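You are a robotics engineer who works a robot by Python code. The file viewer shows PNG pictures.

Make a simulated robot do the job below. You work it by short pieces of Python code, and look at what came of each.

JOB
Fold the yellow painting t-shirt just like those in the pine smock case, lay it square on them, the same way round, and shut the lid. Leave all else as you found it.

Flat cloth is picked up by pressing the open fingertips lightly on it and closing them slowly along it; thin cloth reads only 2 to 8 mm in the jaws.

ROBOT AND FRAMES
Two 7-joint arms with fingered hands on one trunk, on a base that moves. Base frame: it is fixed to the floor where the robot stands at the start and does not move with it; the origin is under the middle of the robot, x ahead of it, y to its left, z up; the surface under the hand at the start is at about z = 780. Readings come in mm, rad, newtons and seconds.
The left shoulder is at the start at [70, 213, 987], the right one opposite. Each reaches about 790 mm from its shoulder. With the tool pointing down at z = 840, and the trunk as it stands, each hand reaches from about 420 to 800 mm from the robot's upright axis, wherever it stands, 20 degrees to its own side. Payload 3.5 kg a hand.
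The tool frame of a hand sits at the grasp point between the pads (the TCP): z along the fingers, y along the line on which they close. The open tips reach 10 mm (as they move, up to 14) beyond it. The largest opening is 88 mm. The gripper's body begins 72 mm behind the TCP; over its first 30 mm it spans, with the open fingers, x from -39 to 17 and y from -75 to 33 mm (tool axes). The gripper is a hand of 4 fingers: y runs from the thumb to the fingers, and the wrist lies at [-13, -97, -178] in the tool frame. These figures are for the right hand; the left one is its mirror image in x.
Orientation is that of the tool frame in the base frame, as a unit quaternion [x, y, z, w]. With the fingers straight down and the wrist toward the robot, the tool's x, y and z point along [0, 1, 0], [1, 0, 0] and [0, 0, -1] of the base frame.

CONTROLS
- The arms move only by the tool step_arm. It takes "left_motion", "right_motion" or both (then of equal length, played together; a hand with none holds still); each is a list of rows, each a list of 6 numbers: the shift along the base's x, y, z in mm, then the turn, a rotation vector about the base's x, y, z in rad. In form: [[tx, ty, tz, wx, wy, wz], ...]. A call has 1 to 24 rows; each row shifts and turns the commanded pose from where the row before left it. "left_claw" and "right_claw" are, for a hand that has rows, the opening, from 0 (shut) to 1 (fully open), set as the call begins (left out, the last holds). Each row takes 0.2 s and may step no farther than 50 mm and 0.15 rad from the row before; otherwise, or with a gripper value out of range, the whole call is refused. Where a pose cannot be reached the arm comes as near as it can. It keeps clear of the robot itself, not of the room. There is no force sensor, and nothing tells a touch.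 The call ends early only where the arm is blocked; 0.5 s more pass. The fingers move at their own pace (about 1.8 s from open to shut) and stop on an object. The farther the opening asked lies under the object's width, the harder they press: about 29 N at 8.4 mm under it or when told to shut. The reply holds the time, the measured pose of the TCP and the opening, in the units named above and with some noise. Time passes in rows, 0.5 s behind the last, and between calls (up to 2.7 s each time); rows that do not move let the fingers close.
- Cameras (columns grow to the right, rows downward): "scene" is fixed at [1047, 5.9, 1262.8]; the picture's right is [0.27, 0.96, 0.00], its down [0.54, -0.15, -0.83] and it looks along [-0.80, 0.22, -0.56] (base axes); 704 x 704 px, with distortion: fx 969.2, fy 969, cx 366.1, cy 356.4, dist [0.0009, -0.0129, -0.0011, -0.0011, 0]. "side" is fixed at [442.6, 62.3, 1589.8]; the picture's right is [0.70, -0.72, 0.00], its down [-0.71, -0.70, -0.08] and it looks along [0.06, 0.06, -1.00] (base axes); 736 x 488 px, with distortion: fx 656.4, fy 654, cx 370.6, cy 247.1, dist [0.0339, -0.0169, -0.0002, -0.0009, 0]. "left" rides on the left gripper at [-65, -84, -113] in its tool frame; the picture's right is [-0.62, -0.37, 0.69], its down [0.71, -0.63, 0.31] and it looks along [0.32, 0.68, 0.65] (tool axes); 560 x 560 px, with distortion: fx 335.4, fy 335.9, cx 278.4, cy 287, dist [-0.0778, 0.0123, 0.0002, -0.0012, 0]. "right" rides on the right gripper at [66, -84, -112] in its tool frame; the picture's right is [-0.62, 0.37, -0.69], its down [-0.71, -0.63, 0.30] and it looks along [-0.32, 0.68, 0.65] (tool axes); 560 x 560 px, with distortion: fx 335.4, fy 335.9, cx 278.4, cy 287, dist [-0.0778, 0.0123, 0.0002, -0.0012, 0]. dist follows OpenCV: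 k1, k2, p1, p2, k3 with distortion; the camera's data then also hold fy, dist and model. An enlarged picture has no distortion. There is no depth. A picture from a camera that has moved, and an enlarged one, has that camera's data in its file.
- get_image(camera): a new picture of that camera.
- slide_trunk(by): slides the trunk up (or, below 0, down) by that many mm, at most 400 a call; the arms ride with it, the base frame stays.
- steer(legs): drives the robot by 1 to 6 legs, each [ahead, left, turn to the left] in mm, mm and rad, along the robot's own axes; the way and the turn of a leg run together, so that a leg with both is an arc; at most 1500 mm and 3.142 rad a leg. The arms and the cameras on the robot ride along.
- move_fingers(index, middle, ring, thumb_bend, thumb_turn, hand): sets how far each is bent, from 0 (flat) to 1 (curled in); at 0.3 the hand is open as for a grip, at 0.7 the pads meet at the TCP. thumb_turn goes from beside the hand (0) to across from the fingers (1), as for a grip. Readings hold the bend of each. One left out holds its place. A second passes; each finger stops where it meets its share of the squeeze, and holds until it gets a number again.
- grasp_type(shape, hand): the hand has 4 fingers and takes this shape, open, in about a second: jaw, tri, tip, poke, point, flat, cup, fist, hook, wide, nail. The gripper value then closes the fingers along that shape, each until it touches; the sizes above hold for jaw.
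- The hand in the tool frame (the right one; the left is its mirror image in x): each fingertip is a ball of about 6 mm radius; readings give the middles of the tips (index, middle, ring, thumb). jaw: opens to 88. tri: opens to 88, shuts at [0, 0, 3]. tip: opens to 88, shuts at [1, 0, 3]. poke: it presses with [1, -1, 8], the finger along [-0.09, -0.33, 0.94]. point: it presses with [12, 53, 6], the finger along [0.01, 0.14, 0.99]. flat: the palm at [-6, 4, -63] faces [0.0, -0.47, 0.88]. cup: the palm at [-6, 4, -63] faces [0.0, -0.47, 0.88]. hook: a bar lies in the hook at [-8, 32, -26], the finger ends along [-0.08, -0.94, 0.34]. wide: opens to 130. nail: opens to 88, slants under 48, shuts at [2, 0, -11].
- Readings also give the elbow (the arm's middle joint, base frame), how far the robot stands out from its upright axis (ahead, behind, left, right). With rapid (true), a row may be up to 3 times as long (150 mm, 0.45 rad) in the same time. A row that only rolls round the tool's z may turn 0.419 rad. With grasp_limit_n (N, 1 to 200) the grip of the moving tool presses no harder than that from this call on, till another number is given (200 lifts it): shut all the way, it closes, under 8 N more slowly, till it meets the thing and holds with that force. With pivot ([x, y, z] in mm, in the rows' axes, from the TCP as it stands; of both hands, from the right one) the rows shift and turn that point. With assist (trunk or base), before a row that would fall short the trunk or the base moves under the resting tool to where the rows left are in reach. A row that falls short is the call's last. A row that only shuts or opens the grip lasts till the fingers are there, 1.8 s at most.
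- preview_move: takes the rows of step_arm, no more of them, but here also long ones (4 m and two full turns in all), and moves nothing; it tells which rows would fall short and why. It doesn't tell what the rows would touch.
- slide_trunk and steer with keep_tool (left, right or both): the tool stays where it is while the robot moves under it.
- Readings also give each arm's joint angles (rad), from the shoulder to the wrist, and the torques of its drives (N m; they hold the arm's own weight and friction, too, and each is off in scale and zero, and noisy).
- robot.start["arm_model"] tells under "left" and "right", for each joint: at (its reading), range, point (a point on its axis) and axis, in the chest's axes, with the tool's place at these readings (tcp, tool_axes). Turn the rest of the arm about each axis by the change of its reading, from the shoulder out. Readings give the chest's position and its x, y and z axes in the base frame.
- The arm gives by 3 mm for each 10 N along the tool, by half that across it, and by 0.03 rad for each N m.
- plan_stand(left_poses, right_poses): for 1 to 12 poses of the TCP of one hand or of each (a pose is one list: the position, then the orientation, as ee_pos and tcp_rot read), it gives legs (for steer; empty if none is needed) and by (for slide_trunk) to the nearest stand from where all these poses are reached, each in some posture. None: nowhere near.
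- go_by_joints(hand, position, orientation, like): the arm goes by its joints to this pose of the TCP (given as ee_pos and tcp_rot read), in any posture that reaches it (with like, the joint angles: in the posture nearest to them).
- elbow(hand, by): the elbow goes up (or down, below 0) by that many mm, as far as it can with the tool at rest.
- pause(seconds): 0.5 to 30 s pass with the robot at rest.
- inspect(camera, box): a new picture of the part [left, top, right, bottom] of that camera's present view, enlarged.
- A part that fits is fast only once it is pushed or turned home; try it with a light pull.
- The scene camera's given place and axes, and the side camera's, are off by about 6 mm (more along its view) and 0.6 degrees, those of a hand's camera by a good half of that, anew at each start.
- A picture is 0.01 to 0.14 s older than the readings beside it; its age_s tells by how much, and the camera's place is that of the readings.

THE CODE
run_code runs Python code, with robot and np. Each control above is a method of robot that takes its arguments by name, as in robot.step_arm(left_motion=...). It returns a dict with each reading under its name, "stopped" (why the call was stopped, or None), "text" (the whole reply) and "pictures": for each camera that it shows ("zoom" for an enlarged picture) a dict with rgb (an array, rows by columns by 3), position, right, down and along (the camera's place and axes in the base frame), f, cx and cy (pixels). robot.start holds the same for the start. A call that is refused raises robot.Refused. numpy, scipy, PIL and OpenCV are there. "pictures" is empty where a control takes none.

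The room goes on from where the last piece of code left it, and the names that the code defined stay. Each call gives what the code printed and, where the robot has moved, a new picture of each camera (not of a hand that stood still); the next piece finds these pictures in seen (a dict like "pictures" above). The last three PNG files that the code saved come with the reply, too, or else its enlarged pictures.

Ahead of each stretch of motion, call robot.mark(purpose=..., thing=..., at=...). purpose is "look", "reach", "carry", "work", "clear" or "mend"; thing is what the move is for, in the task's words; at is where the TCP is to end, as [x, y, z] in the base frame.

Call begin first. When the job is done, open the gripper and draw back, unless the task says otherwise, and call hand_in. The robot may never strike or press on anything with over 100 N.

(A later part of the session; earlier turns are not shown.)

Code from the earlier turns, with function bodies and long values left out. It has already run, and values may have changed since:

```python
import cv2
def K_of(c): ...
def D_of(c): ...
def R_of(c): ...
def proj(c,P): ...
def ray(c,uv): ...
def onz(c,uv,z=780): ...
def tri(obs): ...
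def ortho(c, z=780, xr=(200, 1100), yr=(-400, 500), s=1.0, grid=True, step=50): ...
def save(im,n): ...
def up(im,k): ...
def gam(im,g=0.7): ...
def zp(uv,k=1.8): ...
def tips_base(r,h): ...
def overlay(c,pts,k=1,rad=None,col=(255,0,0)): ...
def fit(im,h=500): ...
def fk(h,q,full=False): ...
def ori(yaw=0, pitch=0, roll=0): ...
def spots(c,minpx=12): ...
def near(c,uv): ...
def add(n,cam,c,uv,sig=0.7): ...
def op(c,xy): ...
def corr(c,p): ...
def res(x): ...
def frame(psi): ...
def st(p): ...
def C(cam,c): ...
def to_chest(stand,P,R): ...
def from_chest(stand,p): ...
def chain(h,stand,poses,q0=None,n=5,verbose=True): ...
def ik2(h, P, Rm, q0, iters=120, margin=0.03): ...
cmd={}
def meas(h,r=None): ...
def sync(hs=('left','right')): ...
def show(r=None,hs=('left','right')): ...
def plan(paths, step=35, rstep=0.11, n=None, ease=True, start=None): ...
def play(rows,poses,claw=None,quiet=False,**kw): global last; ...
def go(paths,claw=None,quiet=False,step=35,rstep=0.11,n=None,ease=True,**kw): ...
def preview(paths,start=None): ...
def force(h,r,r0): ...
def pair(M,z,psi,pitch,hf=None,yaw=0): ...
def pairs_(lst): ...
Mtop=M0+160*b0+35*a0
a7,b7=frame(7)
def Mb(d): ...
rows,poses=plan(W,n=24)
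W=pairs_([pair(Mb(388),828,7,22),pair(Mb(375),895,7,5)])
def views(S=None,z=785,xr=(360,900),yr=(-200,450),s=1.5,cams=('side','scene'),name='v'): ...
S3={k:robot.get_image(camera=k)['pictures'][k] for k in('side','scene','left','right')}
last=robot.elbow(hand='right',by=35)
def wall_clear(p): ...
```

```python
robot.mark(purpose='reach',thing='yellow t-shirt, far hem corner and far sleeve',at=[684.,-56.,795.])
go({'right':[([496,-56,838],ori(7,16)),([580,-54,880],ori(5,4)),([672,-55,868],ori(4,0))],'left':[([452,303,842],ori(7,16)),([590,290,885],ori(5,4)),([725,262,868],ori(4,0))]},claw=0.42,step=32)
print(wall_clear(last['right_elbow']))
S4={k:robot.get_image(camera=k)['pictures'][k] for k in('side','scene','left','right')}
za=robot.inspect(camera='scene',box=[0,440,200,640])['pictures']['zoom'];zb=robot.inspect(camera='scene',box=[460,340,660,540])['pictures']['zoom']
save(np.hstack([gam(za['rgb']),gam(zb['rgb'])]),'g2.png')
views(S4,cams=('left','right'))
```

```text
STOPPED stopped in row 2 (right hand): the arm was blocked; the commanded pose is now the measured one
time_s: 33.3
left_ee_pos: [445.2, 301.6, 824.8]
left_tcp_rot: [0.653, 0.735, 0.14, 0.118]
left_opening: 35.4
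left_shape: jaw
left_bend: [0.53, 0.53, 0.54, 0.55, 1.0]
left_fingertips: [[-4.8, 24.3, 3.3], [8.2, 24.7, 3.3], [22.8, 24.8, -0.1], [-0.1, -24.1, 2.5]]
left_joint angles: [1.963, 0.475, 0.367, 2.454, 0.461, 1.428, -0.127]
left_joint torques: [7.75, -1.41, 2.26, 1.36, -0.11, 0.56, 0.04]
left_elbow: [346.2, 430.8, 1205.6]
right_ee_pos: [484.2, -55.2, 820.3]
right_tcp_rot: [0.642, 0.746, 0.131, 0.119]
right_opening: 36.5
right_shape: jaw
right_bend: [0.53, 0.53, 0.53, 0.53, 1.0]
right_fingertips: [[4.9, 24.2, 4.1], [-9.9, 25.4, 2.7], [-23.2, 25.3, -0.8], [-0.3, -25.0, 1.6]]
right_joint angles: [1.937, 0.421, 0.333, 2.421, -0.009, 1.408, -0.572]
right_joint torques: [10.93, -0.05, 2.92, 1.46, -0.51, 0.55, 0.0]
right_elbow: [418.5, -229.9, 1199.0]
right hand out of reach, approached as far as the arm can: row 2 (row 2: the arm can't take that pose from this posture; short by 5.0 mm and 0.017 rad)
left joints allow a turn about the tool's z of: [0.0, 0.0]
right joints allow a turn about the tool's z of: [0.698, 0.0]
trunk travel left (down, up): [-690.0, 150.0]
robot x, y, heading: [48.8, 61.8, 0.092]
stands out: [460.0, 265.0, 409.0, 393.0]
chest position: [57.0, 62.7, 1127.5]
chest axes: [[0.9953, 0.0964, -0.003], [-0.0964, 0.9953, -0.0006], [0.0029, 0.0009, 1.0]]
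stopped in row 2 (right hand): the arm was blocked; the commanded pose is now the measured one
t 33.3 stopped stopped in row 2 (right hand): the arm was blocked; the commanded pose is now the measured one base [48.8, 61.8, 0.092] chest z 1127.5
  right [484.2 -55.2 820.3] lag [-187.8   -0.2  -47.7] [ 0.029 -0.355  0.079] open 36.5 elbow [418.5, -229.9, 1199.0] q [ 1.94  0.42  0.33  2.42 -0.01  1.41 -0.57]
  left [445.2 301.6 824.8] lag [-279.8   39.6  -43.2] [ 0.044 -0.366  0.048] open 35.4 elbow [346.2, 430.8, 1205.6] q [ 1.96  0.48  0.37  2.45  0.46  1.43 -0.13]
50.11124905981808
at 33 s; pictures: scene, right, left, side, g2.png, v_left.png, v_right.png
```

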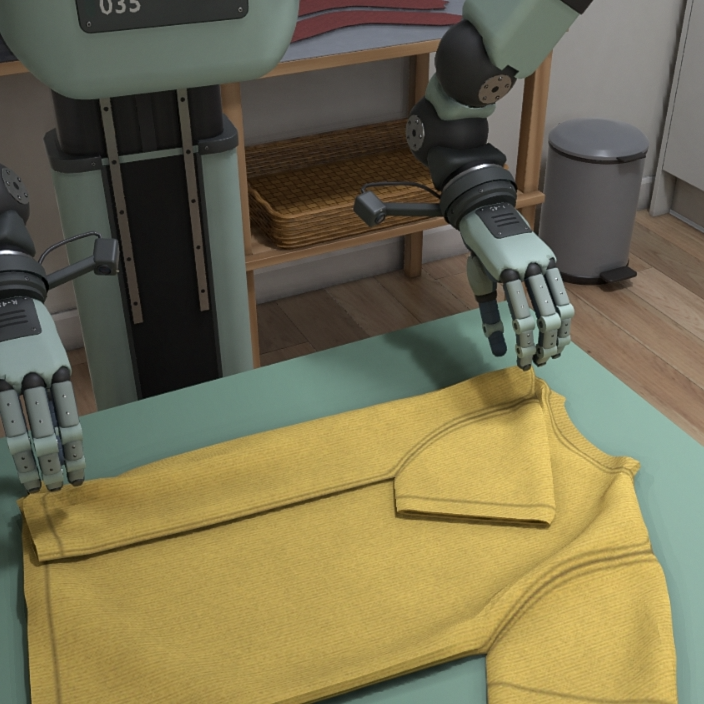

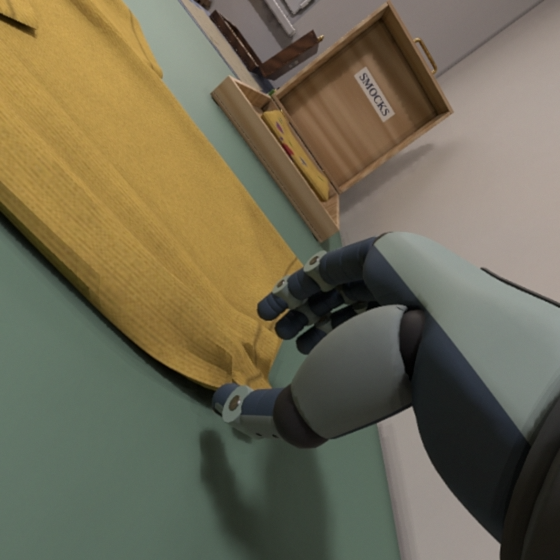

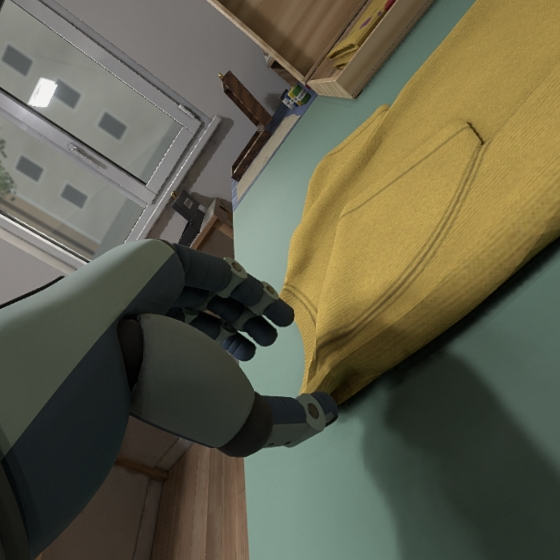

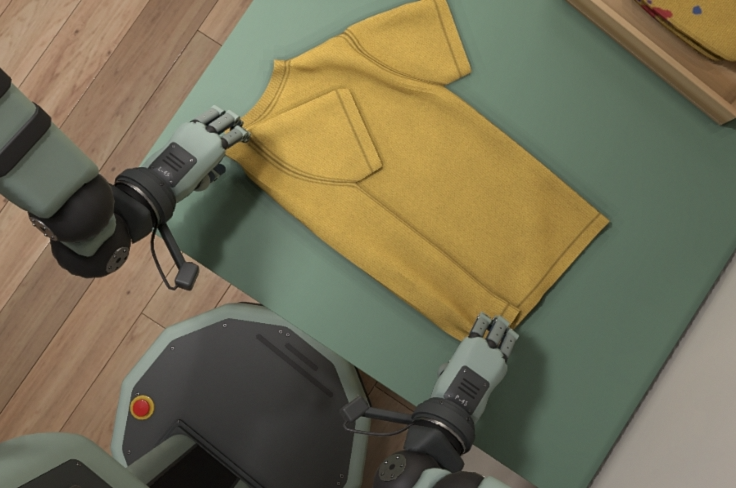

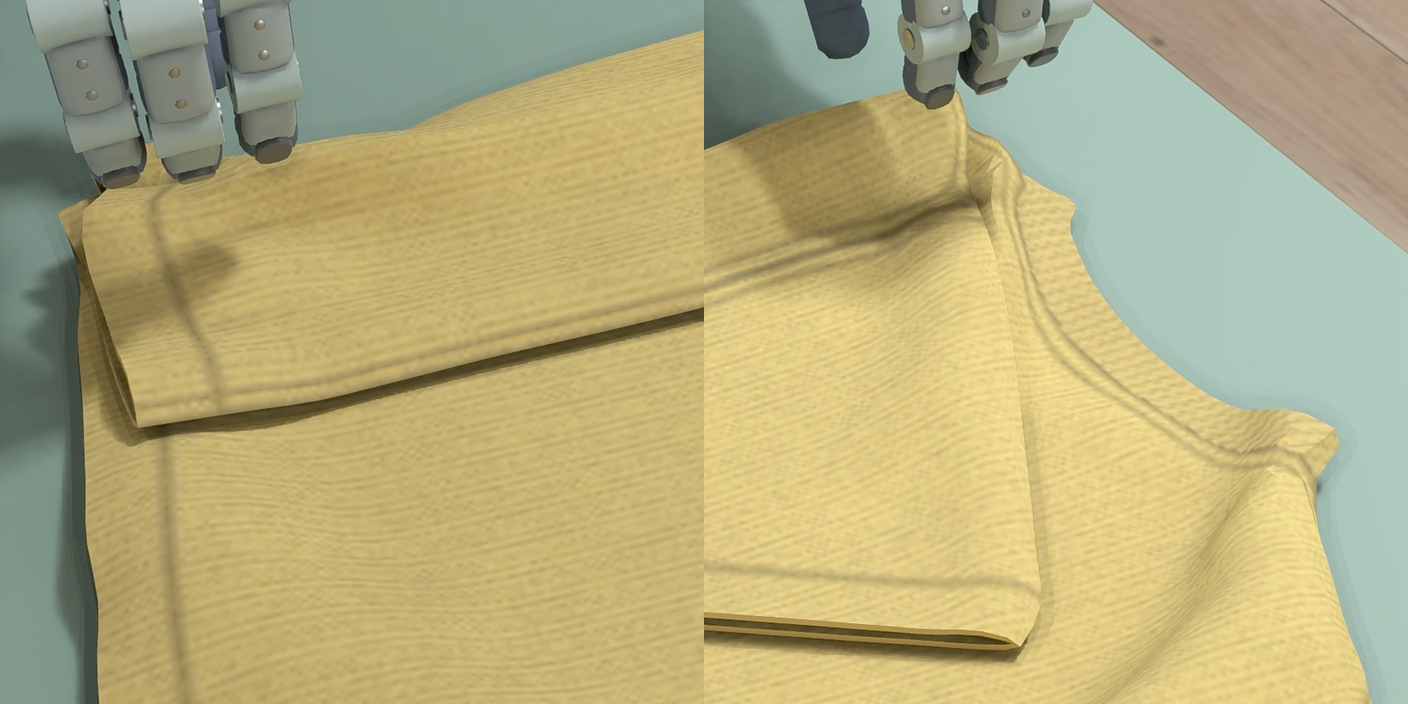

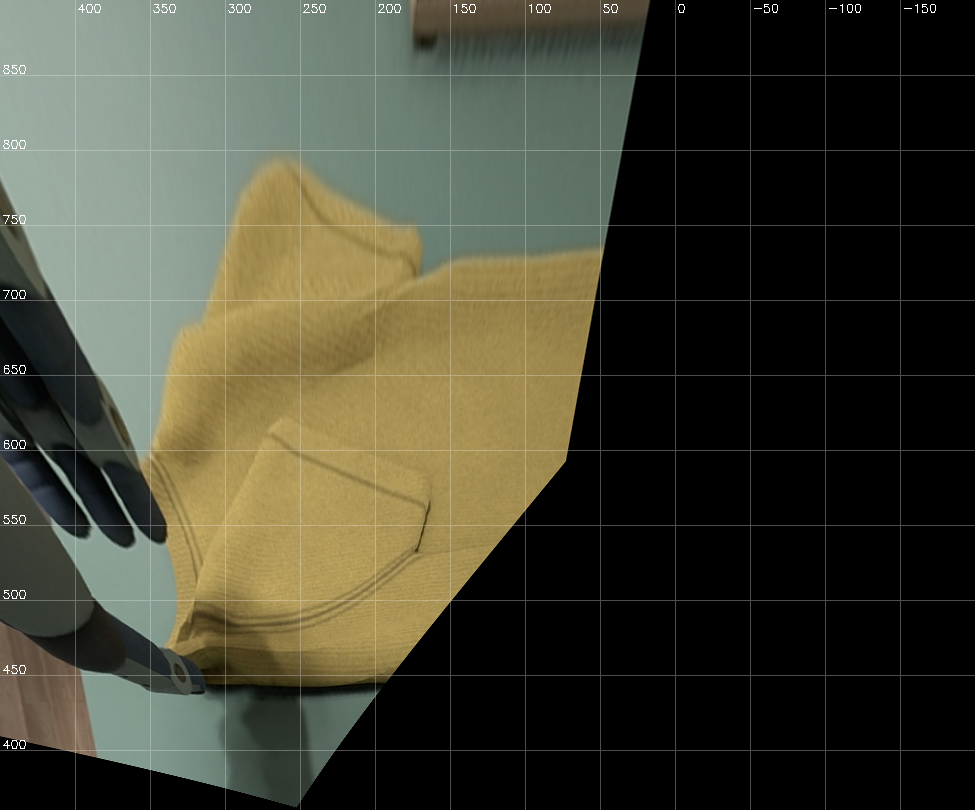

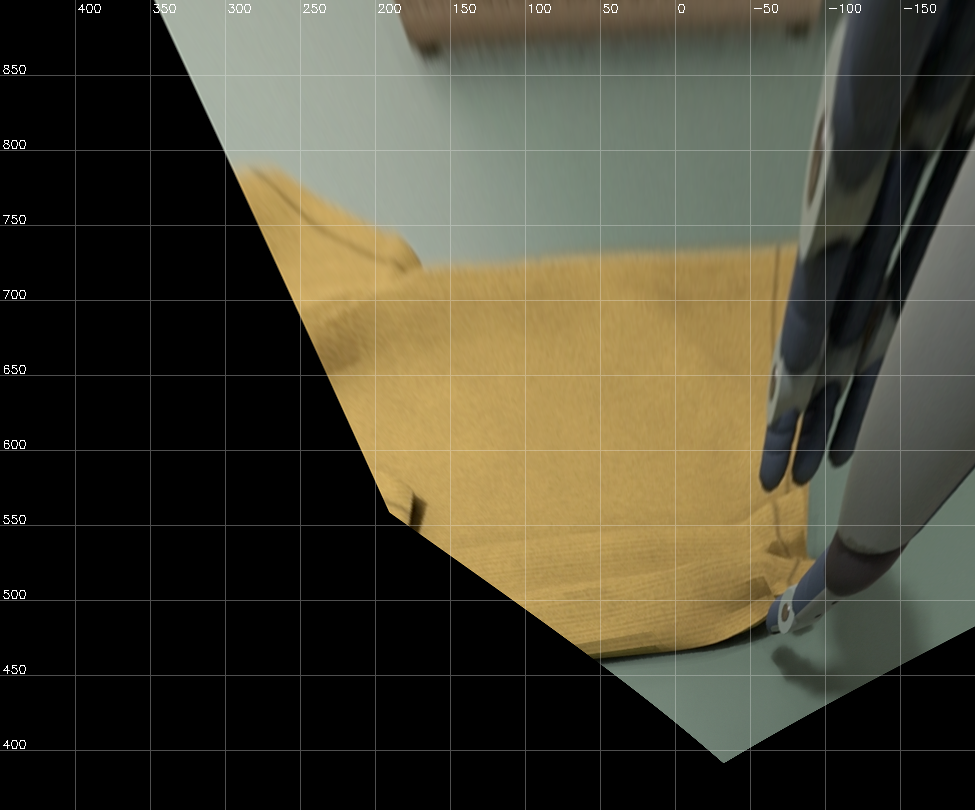

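```python
robot.mark(purpose='mend',thing='more room between the right elbow and the wall',at=[445.,0.,820.])
last=robot.steer(legs=[[-35,60,0.0]]);sync();show();print(wall_clear(last['right_elbow']))
pr,Rr_=cmd['right'];pl,Rl_=cmd['left']
W={'right':[(pr+[45,0,18],ori(6,19)),([590,-25,872],ori(5,8)),([672,-55,868],ori(4,0))],'left':[(pl+[45,0,18],ori(6,19)),([575,315,878],ori(5,8)),([725,262,868],ori(4,0))]}
rows,poses=plan(W,step=32)
print(robot.preview_move(left_motion=rows['left'],right_motion=rows['right'])['text'])
```

```text
t 34.9 stopped None base [16.7, 120.8, 0.101] chest z 1127.2
  left [406.4 357.8 824.2] lag [0. 0. 0.] [0. 0. 0.] open 35.4 elbow [307.1, 486.2, 1205.6] q [ 1.96  0.48  0.37  2.45  0.46  1.43 -0.13]
  right [444.3   2.1 820.2] lag [0. 0. 0.] [0. 0. 0.] open 36.5 elbow [376.6, -172.5, 1201.9] q [ 1.94  0.42  0.33  2.42 -0.01  1.41 -0.57]
114.3987782298704
every row is in reach
left fingertips at the last pose, as now bent (base frame): [[749.0, 258.0, 865.0], [748.0, 272.0, 865.0], [748.0, 286.0, 868.0], [700.0, 260.0, 865.0]]
right fingertips at the last pose, as now bent (base frame): [[696.0, -49.0, 865.0], [698.0, -64.0, 865.0], [699.0, -77.0, 868.0], [648.0, -58.0, 865.0]]
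at 35 s; pictures: scene, right, left, side
```

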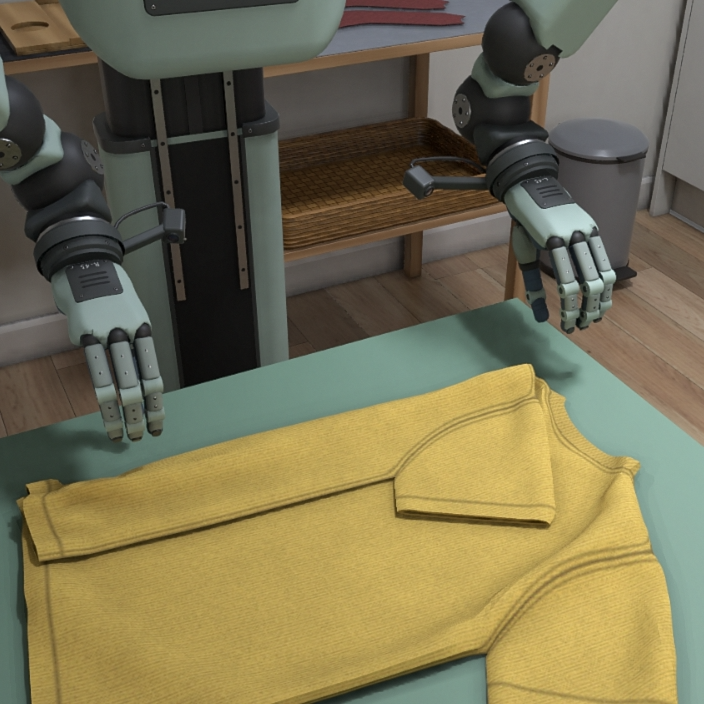

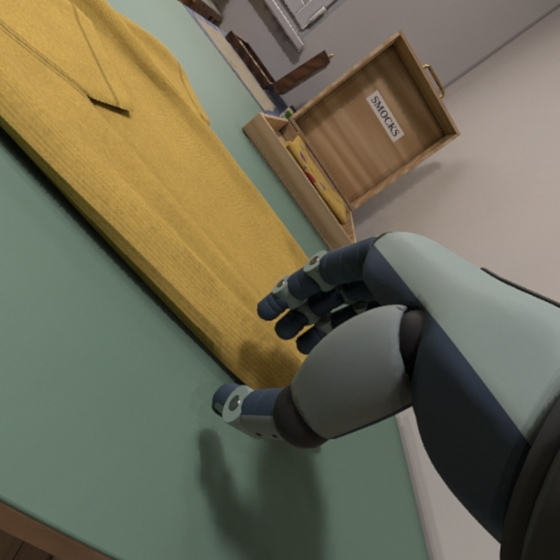

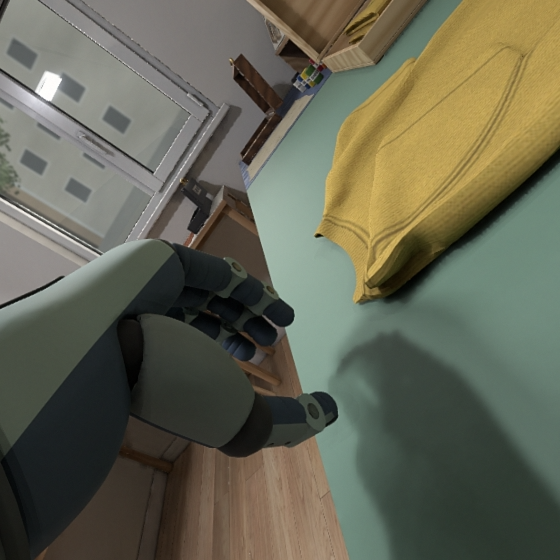

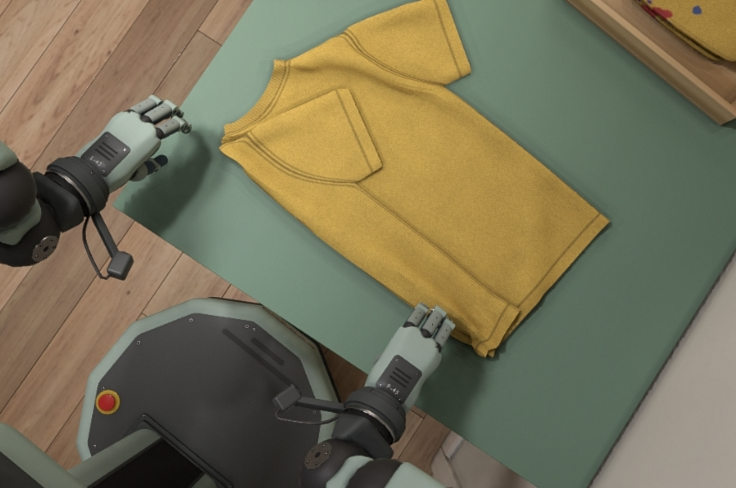

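```python
S5=dict(seen)
z5a=robot.inspect(camera='scene',box=[0,450,120,570])['pictures']['zoom'];z5b=robot.inspect(camera='side',box=[440,280,540,370])['pictures']['zoom']
save(np.hstack([fit(gam(z5a['rgb']),700),fit(gam(z5b['rgb']),700)]),'g3.png')
z5c=robot.inspect(camera='left',box=[310,190,450,330])['pictures']['zoom'];z5d=robot.inspect(camera='side',box=[200,90,300,180])['pictures']['zoom']
save(np.hstack([fit(gam(z5c['rgb']),700),fit(gam(z5d['rgb']),700)]),'g4.png')
z5=robot.inspect(camera='side',box=[200,0,630,370])['pictures']['zoom']
save(gam(ortho(C('side',z5),z=788,xr=(400,820),yr=(-130,400),s=2.5,step=20),0.85),'g5.png')
```

```text
at 35 s; pictures: g3.png, g4.png, g5.png
```

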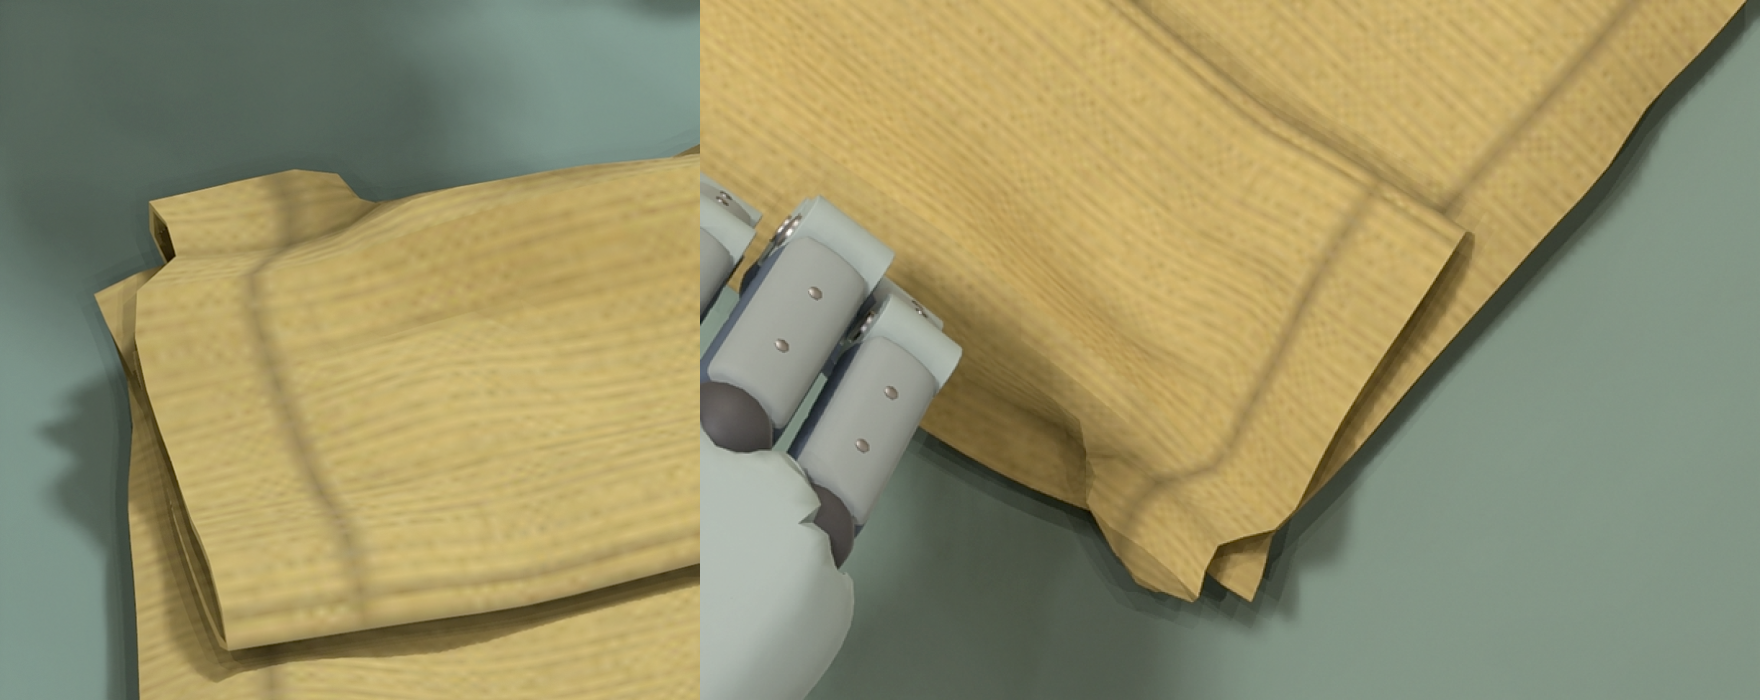

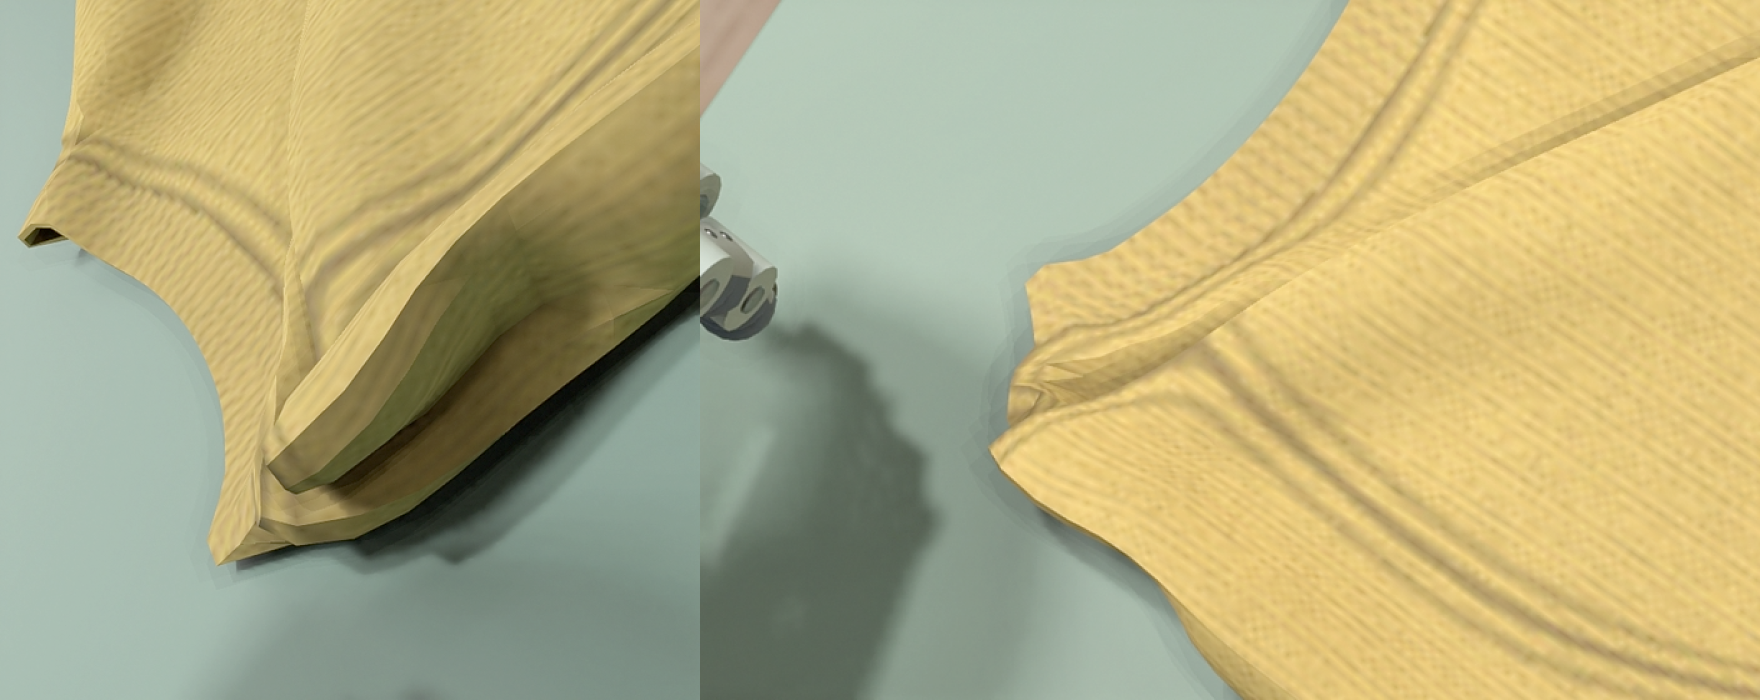

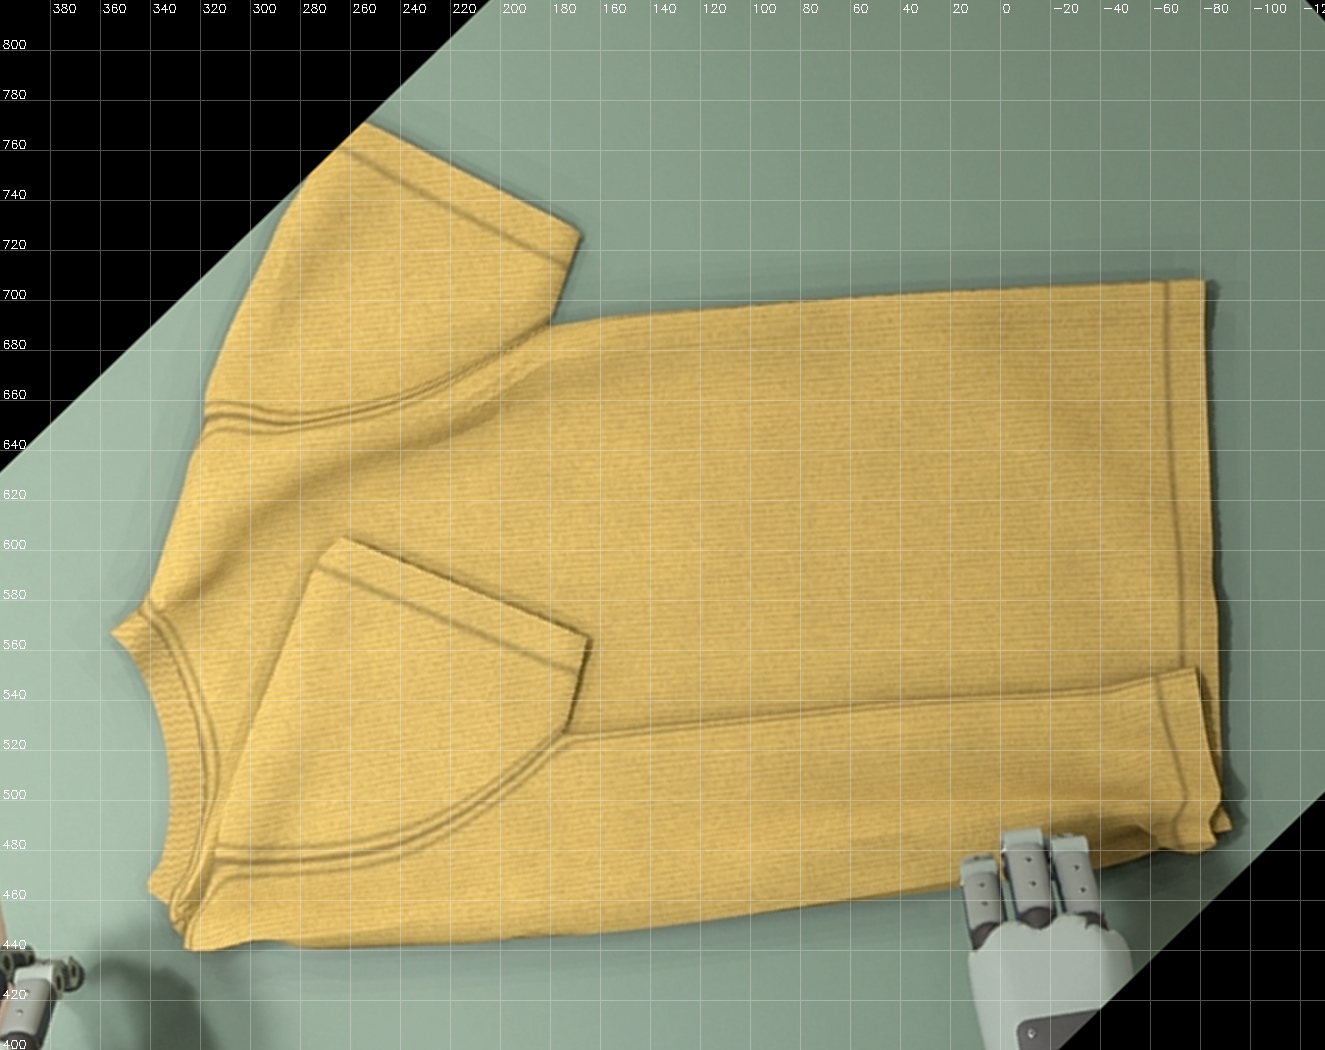

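```python
z5e=robot.inspect(camera='scene',box=[330,560,690,704])['pictures']['zoom']
save(up(gam(z5e['rgb']),2),'g3.png')
z5f=robot.inspect(camera='right',box=[120,0,330,290])['pictures']['zoom']
save(up(gam(z5f['rgb']),2),'g4.png')
for n,a,b in[('pitF',(447,85.5),(487,653)),('pitN',(357,183),(395,478)),('slvNlow',(383,168),(396,514)),('slvNtip',(347,88),(553,525)),('colF',(275,60),(639,463)),('hemflap',(521,312),(39,561)),('shN',(220,148),(532,364))]:
    print(n,*tri([(C('side',S5['side']),a),(C('scene',S5['scene']),b)]))
print('hemF',*tri([(C('side',S5['side']),(608.5,222)),(C('right',S3['right']),(292,259))]))
```

```text
pitF [694.927 180.103 785.251] [2.1, 2.1]
pitN [528.095 174.094 786.704] [1.2, 1.2]
slvNlow [564.025 163.987 785.614] [1.0, 1.0]
slvNtip [605.461 266.14  786.71 ] [0.9, 0.9]
colF [567.598 353.196 792.54 ] [0.8, 0.8]
hemflap [551.318 -78.478 793.477] [1.1, 1.1]
shN [441.825 320.199 805.357] [1.3, 1.3]
hemF [705.424 -74.797 792.489] [6.3, 6.3]
at 35 s; pictures: g3.png, g4.png
```

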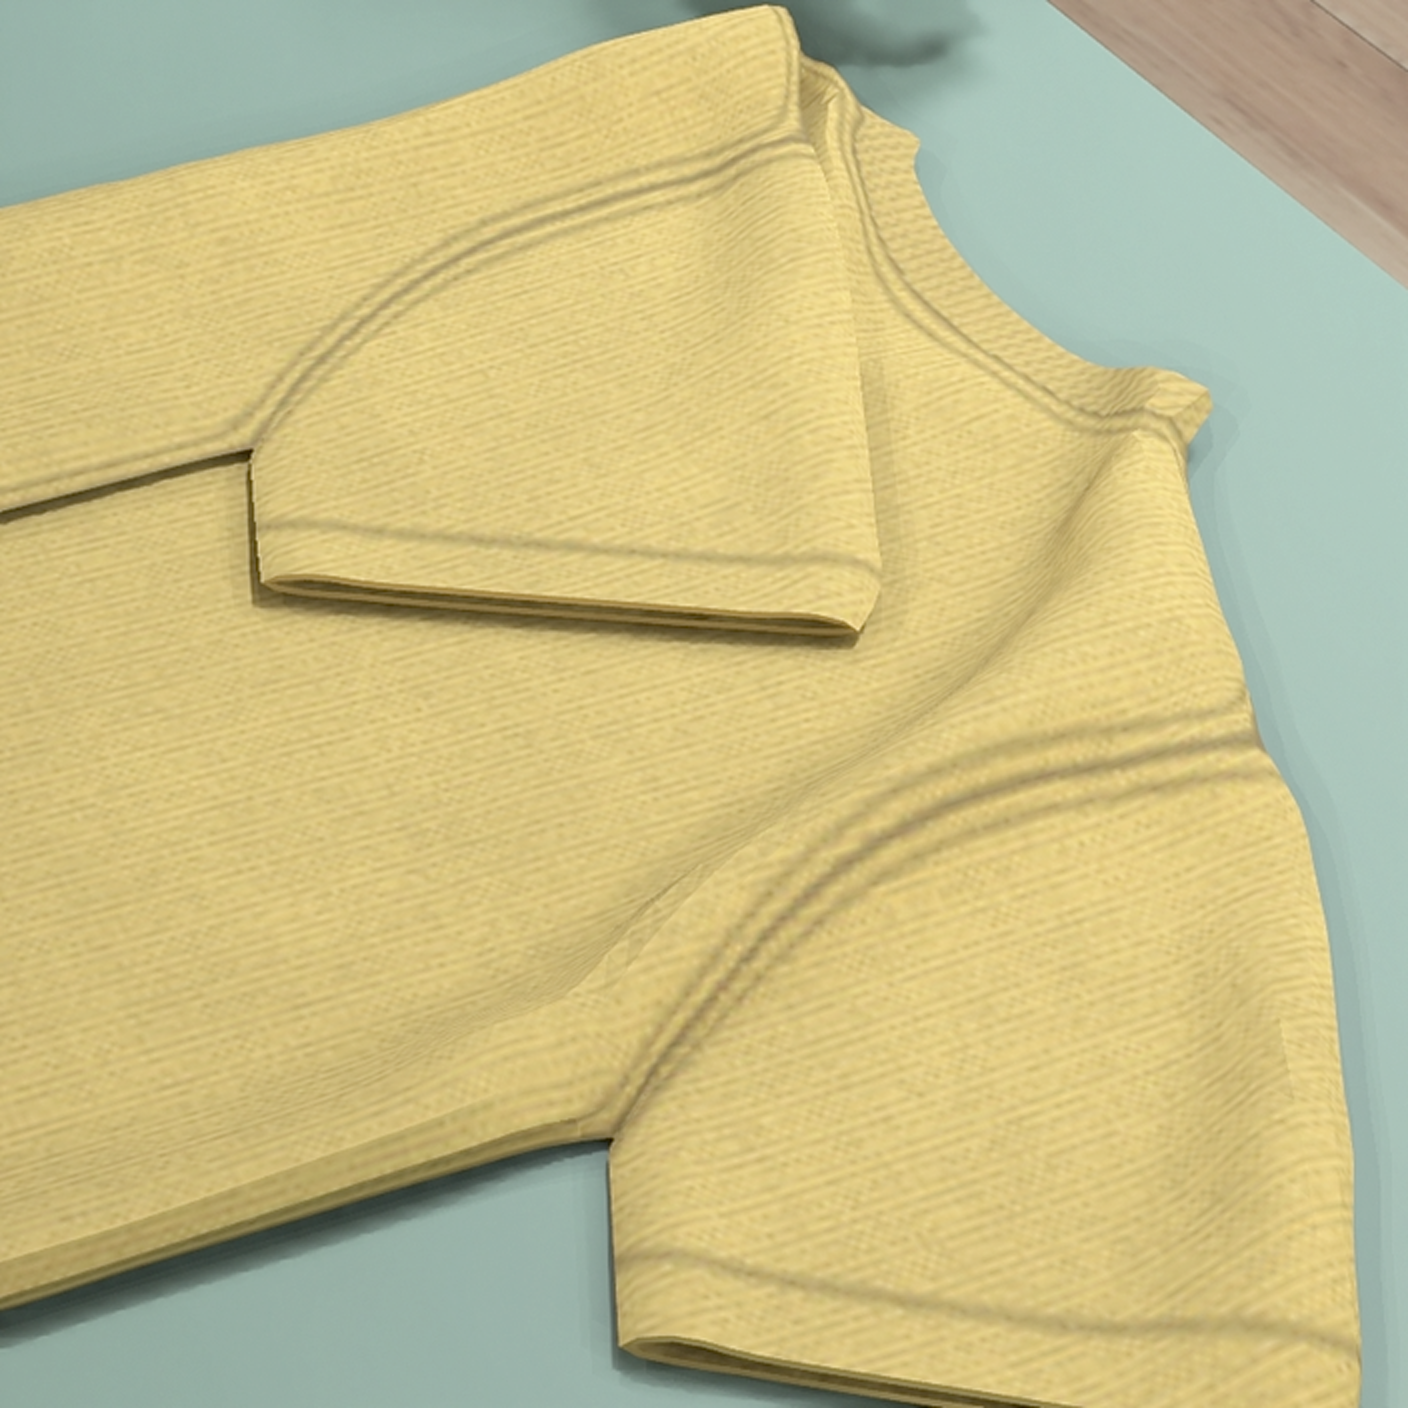

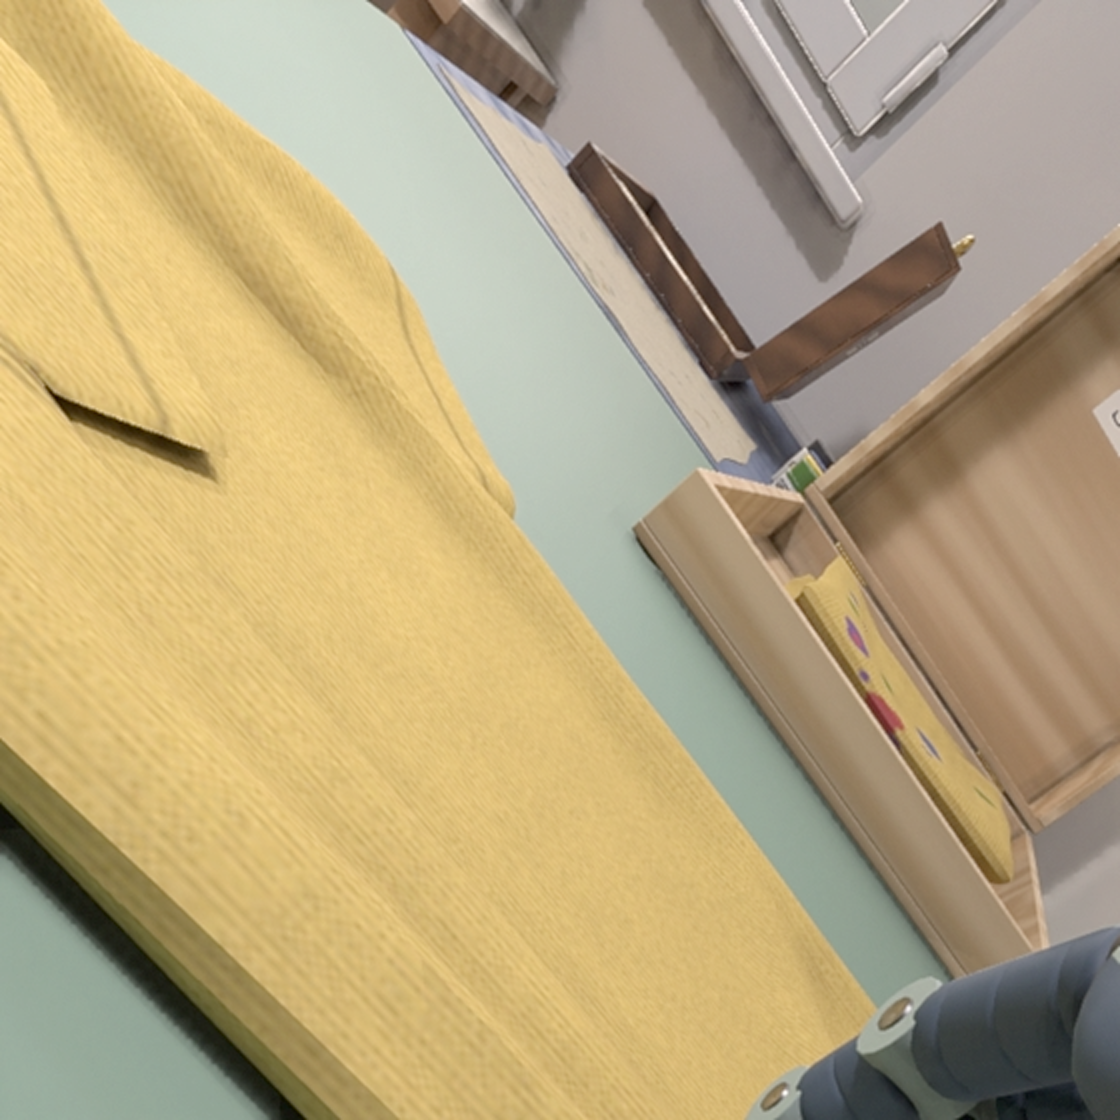

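```python
robot.mark(purpose='reach',thing='yellow t-shirt, far hem corner and far sleeve',at=[695.,-56.,793.])
W={'right':[(pr+[45,0,18],ori(6,19)),([600,-28,868],ori(5,7)),([690,-55,835],ori(4,0))],'left':[(pl+[45,0,18],ori(6,19)),([590,310,872],ori(5,7)),([745,257,835],ori(4,0))]}
rows,poses=plan(W,step=34)
t=robot.preview_move(left_motion=rows['left'],right_motion=rows['right'])['text'];print(t)
if t.startswith('every'):
    play(rows,poses,claw={'right':0.36,'left':0.36});print(wall_clear(last['right_elbow']))
    S6={k:robot.get_image(camera=k)['pictures'][k] for k in('side','scene','left','right')}
    def local(S,h,P,z=786,w=100,cam=None,s=3.3):
        cam=cam or h
        c=C(cam,S[cam]);im=ortho(c,z=z,xr=(int(P[0])-w,int(P[0])+w),yr=(int(P[1])-w,int(P[1])+w),s=s,step=20)
        for T in tips_base(last,h):
            cv2.circle(im,(int((int(P[1])+w-T[1])*s),int((int(P[0])+w-T[0])*s)),int(6*s),(255,0,0),2)
        return gam(im)
    save(np.hstack([local(S6,'left',cmd['left'][0],z=784),local(S6,'right',cmd['right'][0],z=790)]),'o.png')
```

```text
left hand would fall short: row 13 (row 13: the arm is stretched; short by 8.0 mm and 0.0 rad; the last pose is in reach with the trunk moved by -50.0 mm; with assist the robot looks for a place from which the rows are in reach)
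left fingertips at the last pose, as now bent (base frame): [[769.0, 253.0, 832.0], [768.0, 267.0, 832.0], [768.0, 281.0, 835.0], [720.0, 255.0, 832.0]]
right fingertips at the last pose, as now bent (base frame): [[714.0, -49.0, 832.0], [716.0, -64.0, 832.0], [717.0, -77.0, 835.0], [666.0, -57.0, 832.0]]
at 35 s; pictures: scene, side
```

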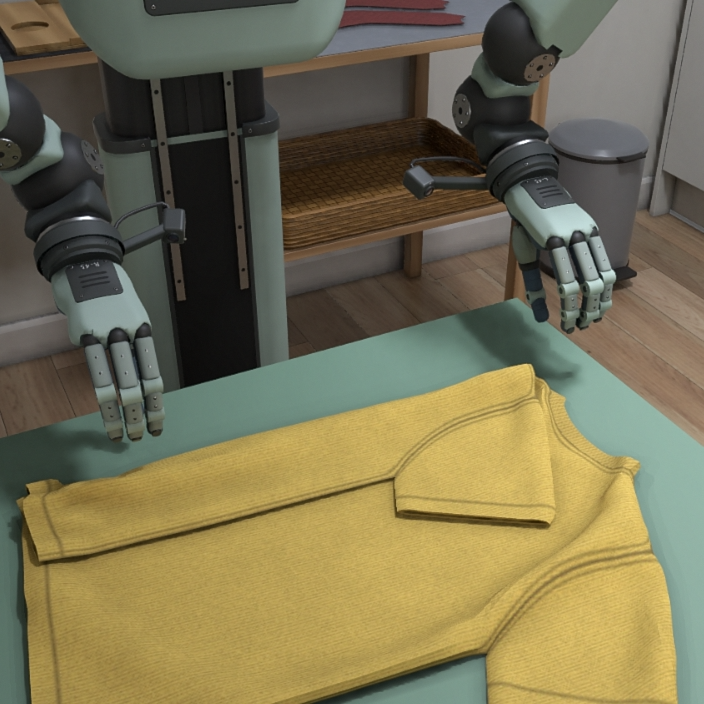

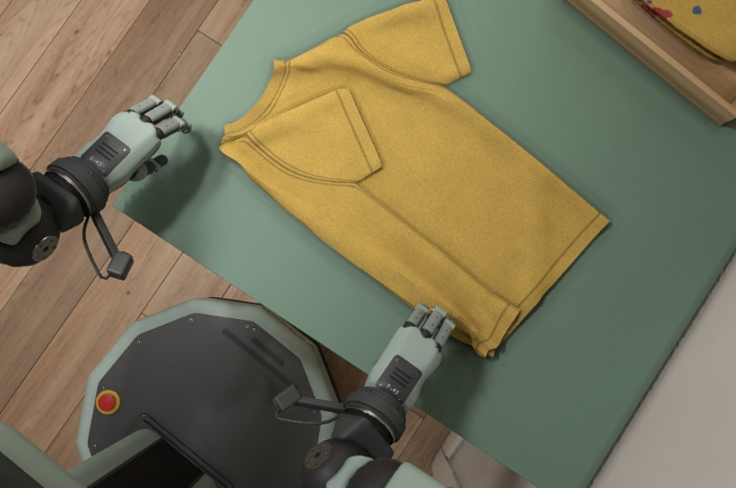

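```python
robot.mark(purpose='reach',thing='yellow t-shirt, far hem corner and far sleeve',at=[695.,-56.,793.])
W={'right':[(pr+[45,0,18],ori(6,19)),([580,-28,866],ori(5,7)),([646,-59,842],ori(4,0))],'left':[(pl+[45,0,18],ori(6,19)),([575,310,870],ori(5,7)),([700,253,842],ori(4,0))]}
rows,poses=plan(W,step=32)
t=robot.preview_move(left_motion=rows['left'],right_motion=rows['right'])['text'];print(t)
def local(S,h,P,z=786,w=100,cam=None,s=3.3,hs=None):
    cam=cam or h
    c=C(cam,S[cam]);im=ortho(c,z=z,xr=(int(P[0])-w,int(P[0])+w),yr=(int(P[1])-w,int(P[1])+w),s=s,step=20)
    for hh in (hs or [h]):
        for T in tips_base(last,hh):
            cv2.circle(im,(int((int(P[1])+w-T[1])*s),int((int(P[0])+w-T[0])*s)),int(6*s),(255,0,0),2)
    return gam(im)
def grab(ks=('side','scene','left','right')): return {k:robot.get_image(camera=k)['pictures'][k] for k in ks}
if t.startswith('every'):
    play(rows,poses,claw={'right':0.36,'left':0.36});print(wall_clear(last['right_elbow']))
    if not last['stopped']:
        last=robot.steer(legs=[[46,0,0]]);sync();show();print(wall_clear(last['right_elbow']))
        S6=grab()
        save(np.hstack([local(S6,'left',cmd['left'][0],z=784),local(S6,'right',cmd['right'][0],z=790)]),'o.png')
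```

```text
every row is in reach
left fingertips at the last pose, as now bent (base frame): [[724.0, 249.0, 839.0], [723.0, 263.0, 839.0], [723.0, 277.0, 842.0], [675.0, 251.0, 839.0]]
right fingertips at the last pose, as now bent (base frame): [[670.0, -53.0, 839.0], [672.0, -68.0, 839.0], [673.0, -81.0, 842.0], [622.0, -61.0, 839.0]]
STOPPED stopped in row 3 (right hand): the arm was blocked; the commanded pose is now the measured one
time_s: 36.0
left_ee_pos: [422.1, 357.8, 832.9]
left_tcp_rot: [0.656, 0.734, 0.131, 0.117]
left_opening: 32.1
left_shape: jaw
left_bend: [0.56, 0.55, 0.55, 0.56, 1.0]
left_fingertips: [[-5.0, 21.7, 2.3], [9.5, 21.6, 3.3], [23.0, 22.8, 0.7], [-0.5, -21.9, 2.9]]
left_joint angles: [2.042, 0.403, 0.333, 2.424, 0.445, 1.323, -0.072]
left_joint torques: [8.59, -1.34, 1.68, 0.56, -0.09, 0.41, 0.07]
left_elbow: [309.3, 470.8, 1226.3]
right_ee_pos: [461.0, 8.1, 825.7]
right_tcp_rot: [0.646, 0.744, 0.128, 0.116]
right_opening: 32.4
right_shape: jaw
right_bend: [0.56, 0.56, 0.56, 0.55, 1.0]
right_fingertips: [[5.1, 21.9, 2.9], [-9.9, 21.1, 3.2], [-22.9, 21.8, -0.3], [0.0, -22.4, 2.7]]
right_joint angles: [1.805, 0.703, 0.586, 2.384, 0.031, 1.34, -0.878]
right_joint torques: [11.04, 0.49, 4.08, 1.38, -0.77, 0.28, 0.02]
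right_elbow: [353.7, -240.7, 1159.6]
left joints allow a turn about the tool's z of: [0.0, 0.0]
right joints allow a turn about the tool's z of: [0.0, 0.0]
trunk travel left (down, up): [-691.0, 149.0]
robot x, y, heading: [16.6, 120.9, 0.101]
stands out: [475.0, 265.0, 391.0, 464.0]
chest position: [16.6, 120.5, 1128.2]
chest axes: [[0.9954, 0.0958, -0.0021], [-0.0958, 0.9954, -0.0021], [0.0019, 0.0023, 1.0]]
stopped in row 3 (right hand): the arm was blocked; the commanded pose is now the measured one
t 36.0 stopped stopped in row 3 (right hand): the arm was blocked; the commanded pose is now the measured one base [16.6, 120.9, 0.101] chest z 1128.2
  right [461.    8.1 825.7] lag [-185.    67.1  -16.3] [ 0.029 -0.346  0.07 ] open 32.4 elbow [353.7, -240.7, 1159.6] q [ 1.8   0.7   0.59  2.38  0.03  1.34 -0.88]
  left [422.1 357.8 832.9] lag [-277.9  104.8   -9.1] [ 0.032 -0.352  0.042] open 32.1 elbow [309.3, 470.8, 1226.3] q [ 2.04  0.4   0.33  2.42  0.44  1.32 -0.07]
51.759479668441486
at 36 s; pictures: scene, right, left, side
```

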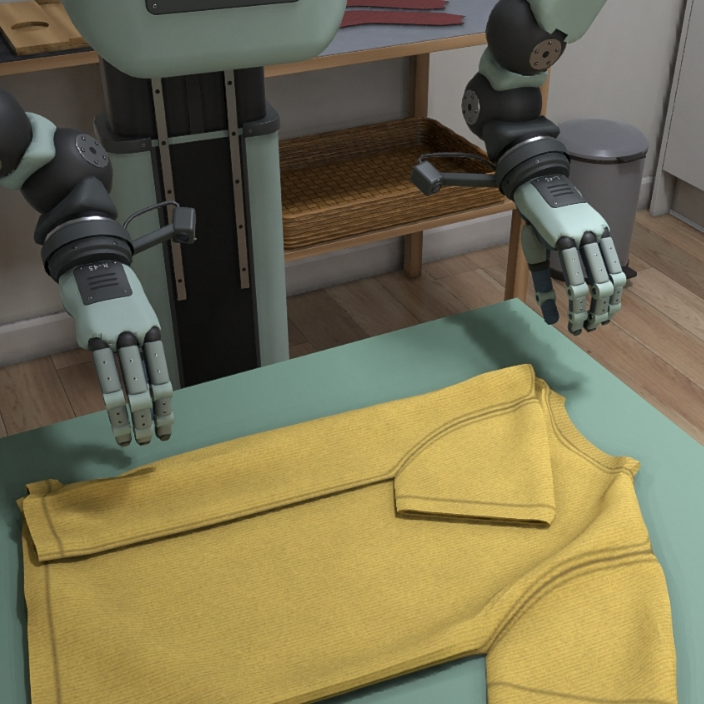

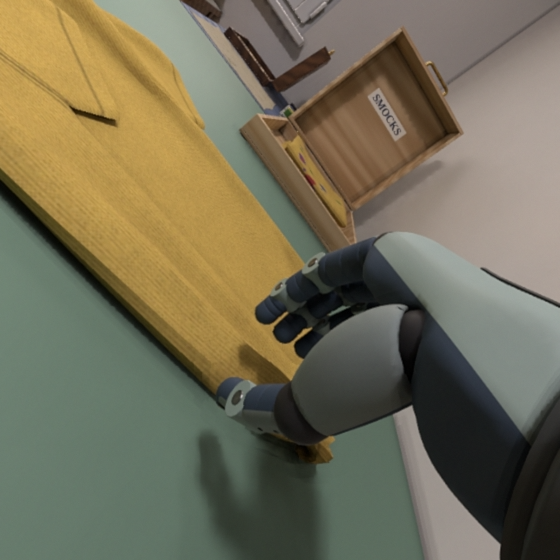

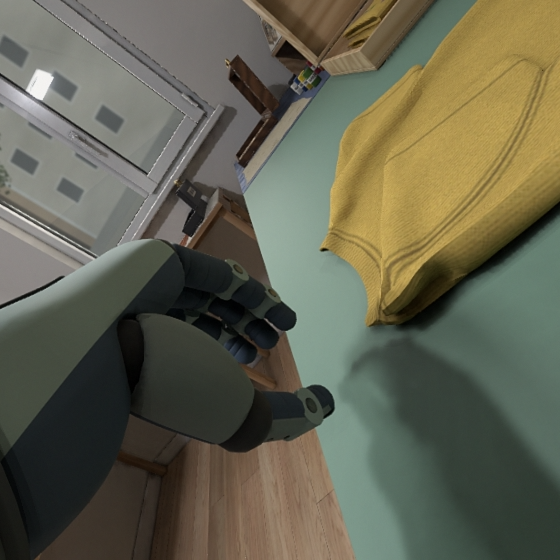

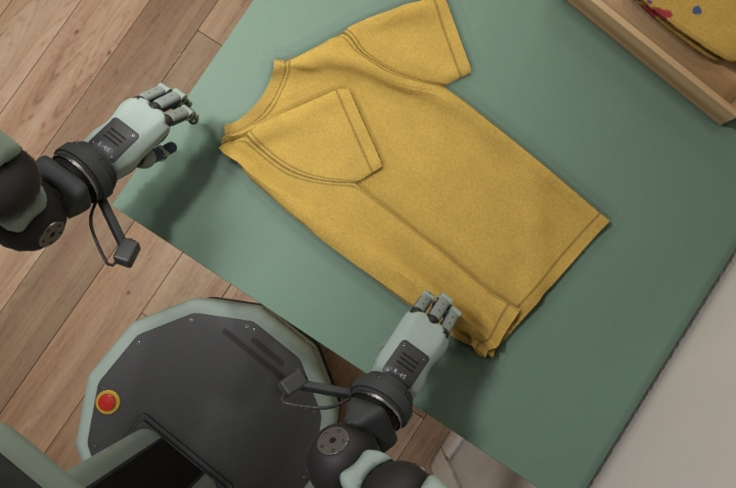

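```python
robot.mark(purpose='mend',thing='right shoulder beyond elbow length from the wall',at=[410.,0.,826.])
last=robot.steer(legs=[[4,60,0.0],[6,48,-0.25]]);sync();show();print(wall_clear(last['right_elbow']))
def stand_now(r=None):
    r=r or last;b=r['robot x, y, heading'];return (b[0],b[1],np.degrees(b[2]),r['chest position'][2]-987)
sn=stand_now();print(sn,'shoulder clearance',wall_clear(from_chest(sn,[67.6,-213,0])))
pr,Rr_=cmd['right'];pl,Rl_=cmd['left']
preview({'right':[([690,-55,842],ori(4,0)),([690,-55,789],ori(4,0)),([630,-58,850],ori(4,15)),([575,-62,805],ori(4,30))],'left':[([745,255,842],ori(-10,0)),([745,255,789],ori(-10,0)),([620,245,925],ori(0,15)),([480,235,805],ori(10,30))]})
chain('right',sn,[([690,-55,789],ori(4,0))],q0=[1.9,0,0,1.2,0,0,0]);chain('left',sn,[([745,255,789],ori(-10,0))],q0=[1.9,0,0,1.2,0,0,0])
```

```text
t 38.1 stopped None base [19.8, 222.9, -0.159] chest z 1127.2
  left [475.4 352.9 833. ] lag [0. 0. 0.] [0. 0. 0.] open 32.0 elbow [393.4, 489.1, 1228.2] q [ 2.04  0.4   0.33  2.42  0.44  1.33 -0.06]
  right [424.8   3.8 825.2] lag [0. 0. 0.] [0. 0. 0.] open 32.4 elbow [257.7, -209.7, 1158.4] q [ 1.79  0.71  0.6   2.38  0.04  1.34 -0.89]
100.35336228906078
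(19.8, 222.9, np.float64(-9.11002894258009), 140.20000000000005) shoulder clearance 345.937154911029
left hand would fall short: row 4 (row 4: joint 2, 5 at its end (1 is at the shoulder); short by 45.0 mm and 0.07 rad; another posture of the arm reaches the last pose; with assist the robot looks for a place from which the rows are in reach)
left fingertips at the last pose, as now bent (base frame): [[500.0, 233.0, 813.0], [498.0, 247.0, 813.0], [495.0, 260.0, 816.0], [461.0, 231.0, 790.0]]
right fingertips at the last pose, as now bent (base frame): [[595.0, -55.0, 814.0], [596.0, -70.0, 814.0], [596.0, -83.0, 816.0], [557.0, -62.0, 792.0]]
right [690. -55. 789.] err 0.0 0.00 [ 1.66 -0.   -0.01  0.77 -0.15 -0.26 -0.14] elbow [ 348.  -45. 1126.]
left [745. 255. 789.] err 0.0 0.00 [ 1.65 -0.07  0.11  0.74  0.13 -0.26 -0.05] elbow [ 411.  351. 1123.]
at 38 s; pictures: scene, right, left, side
```

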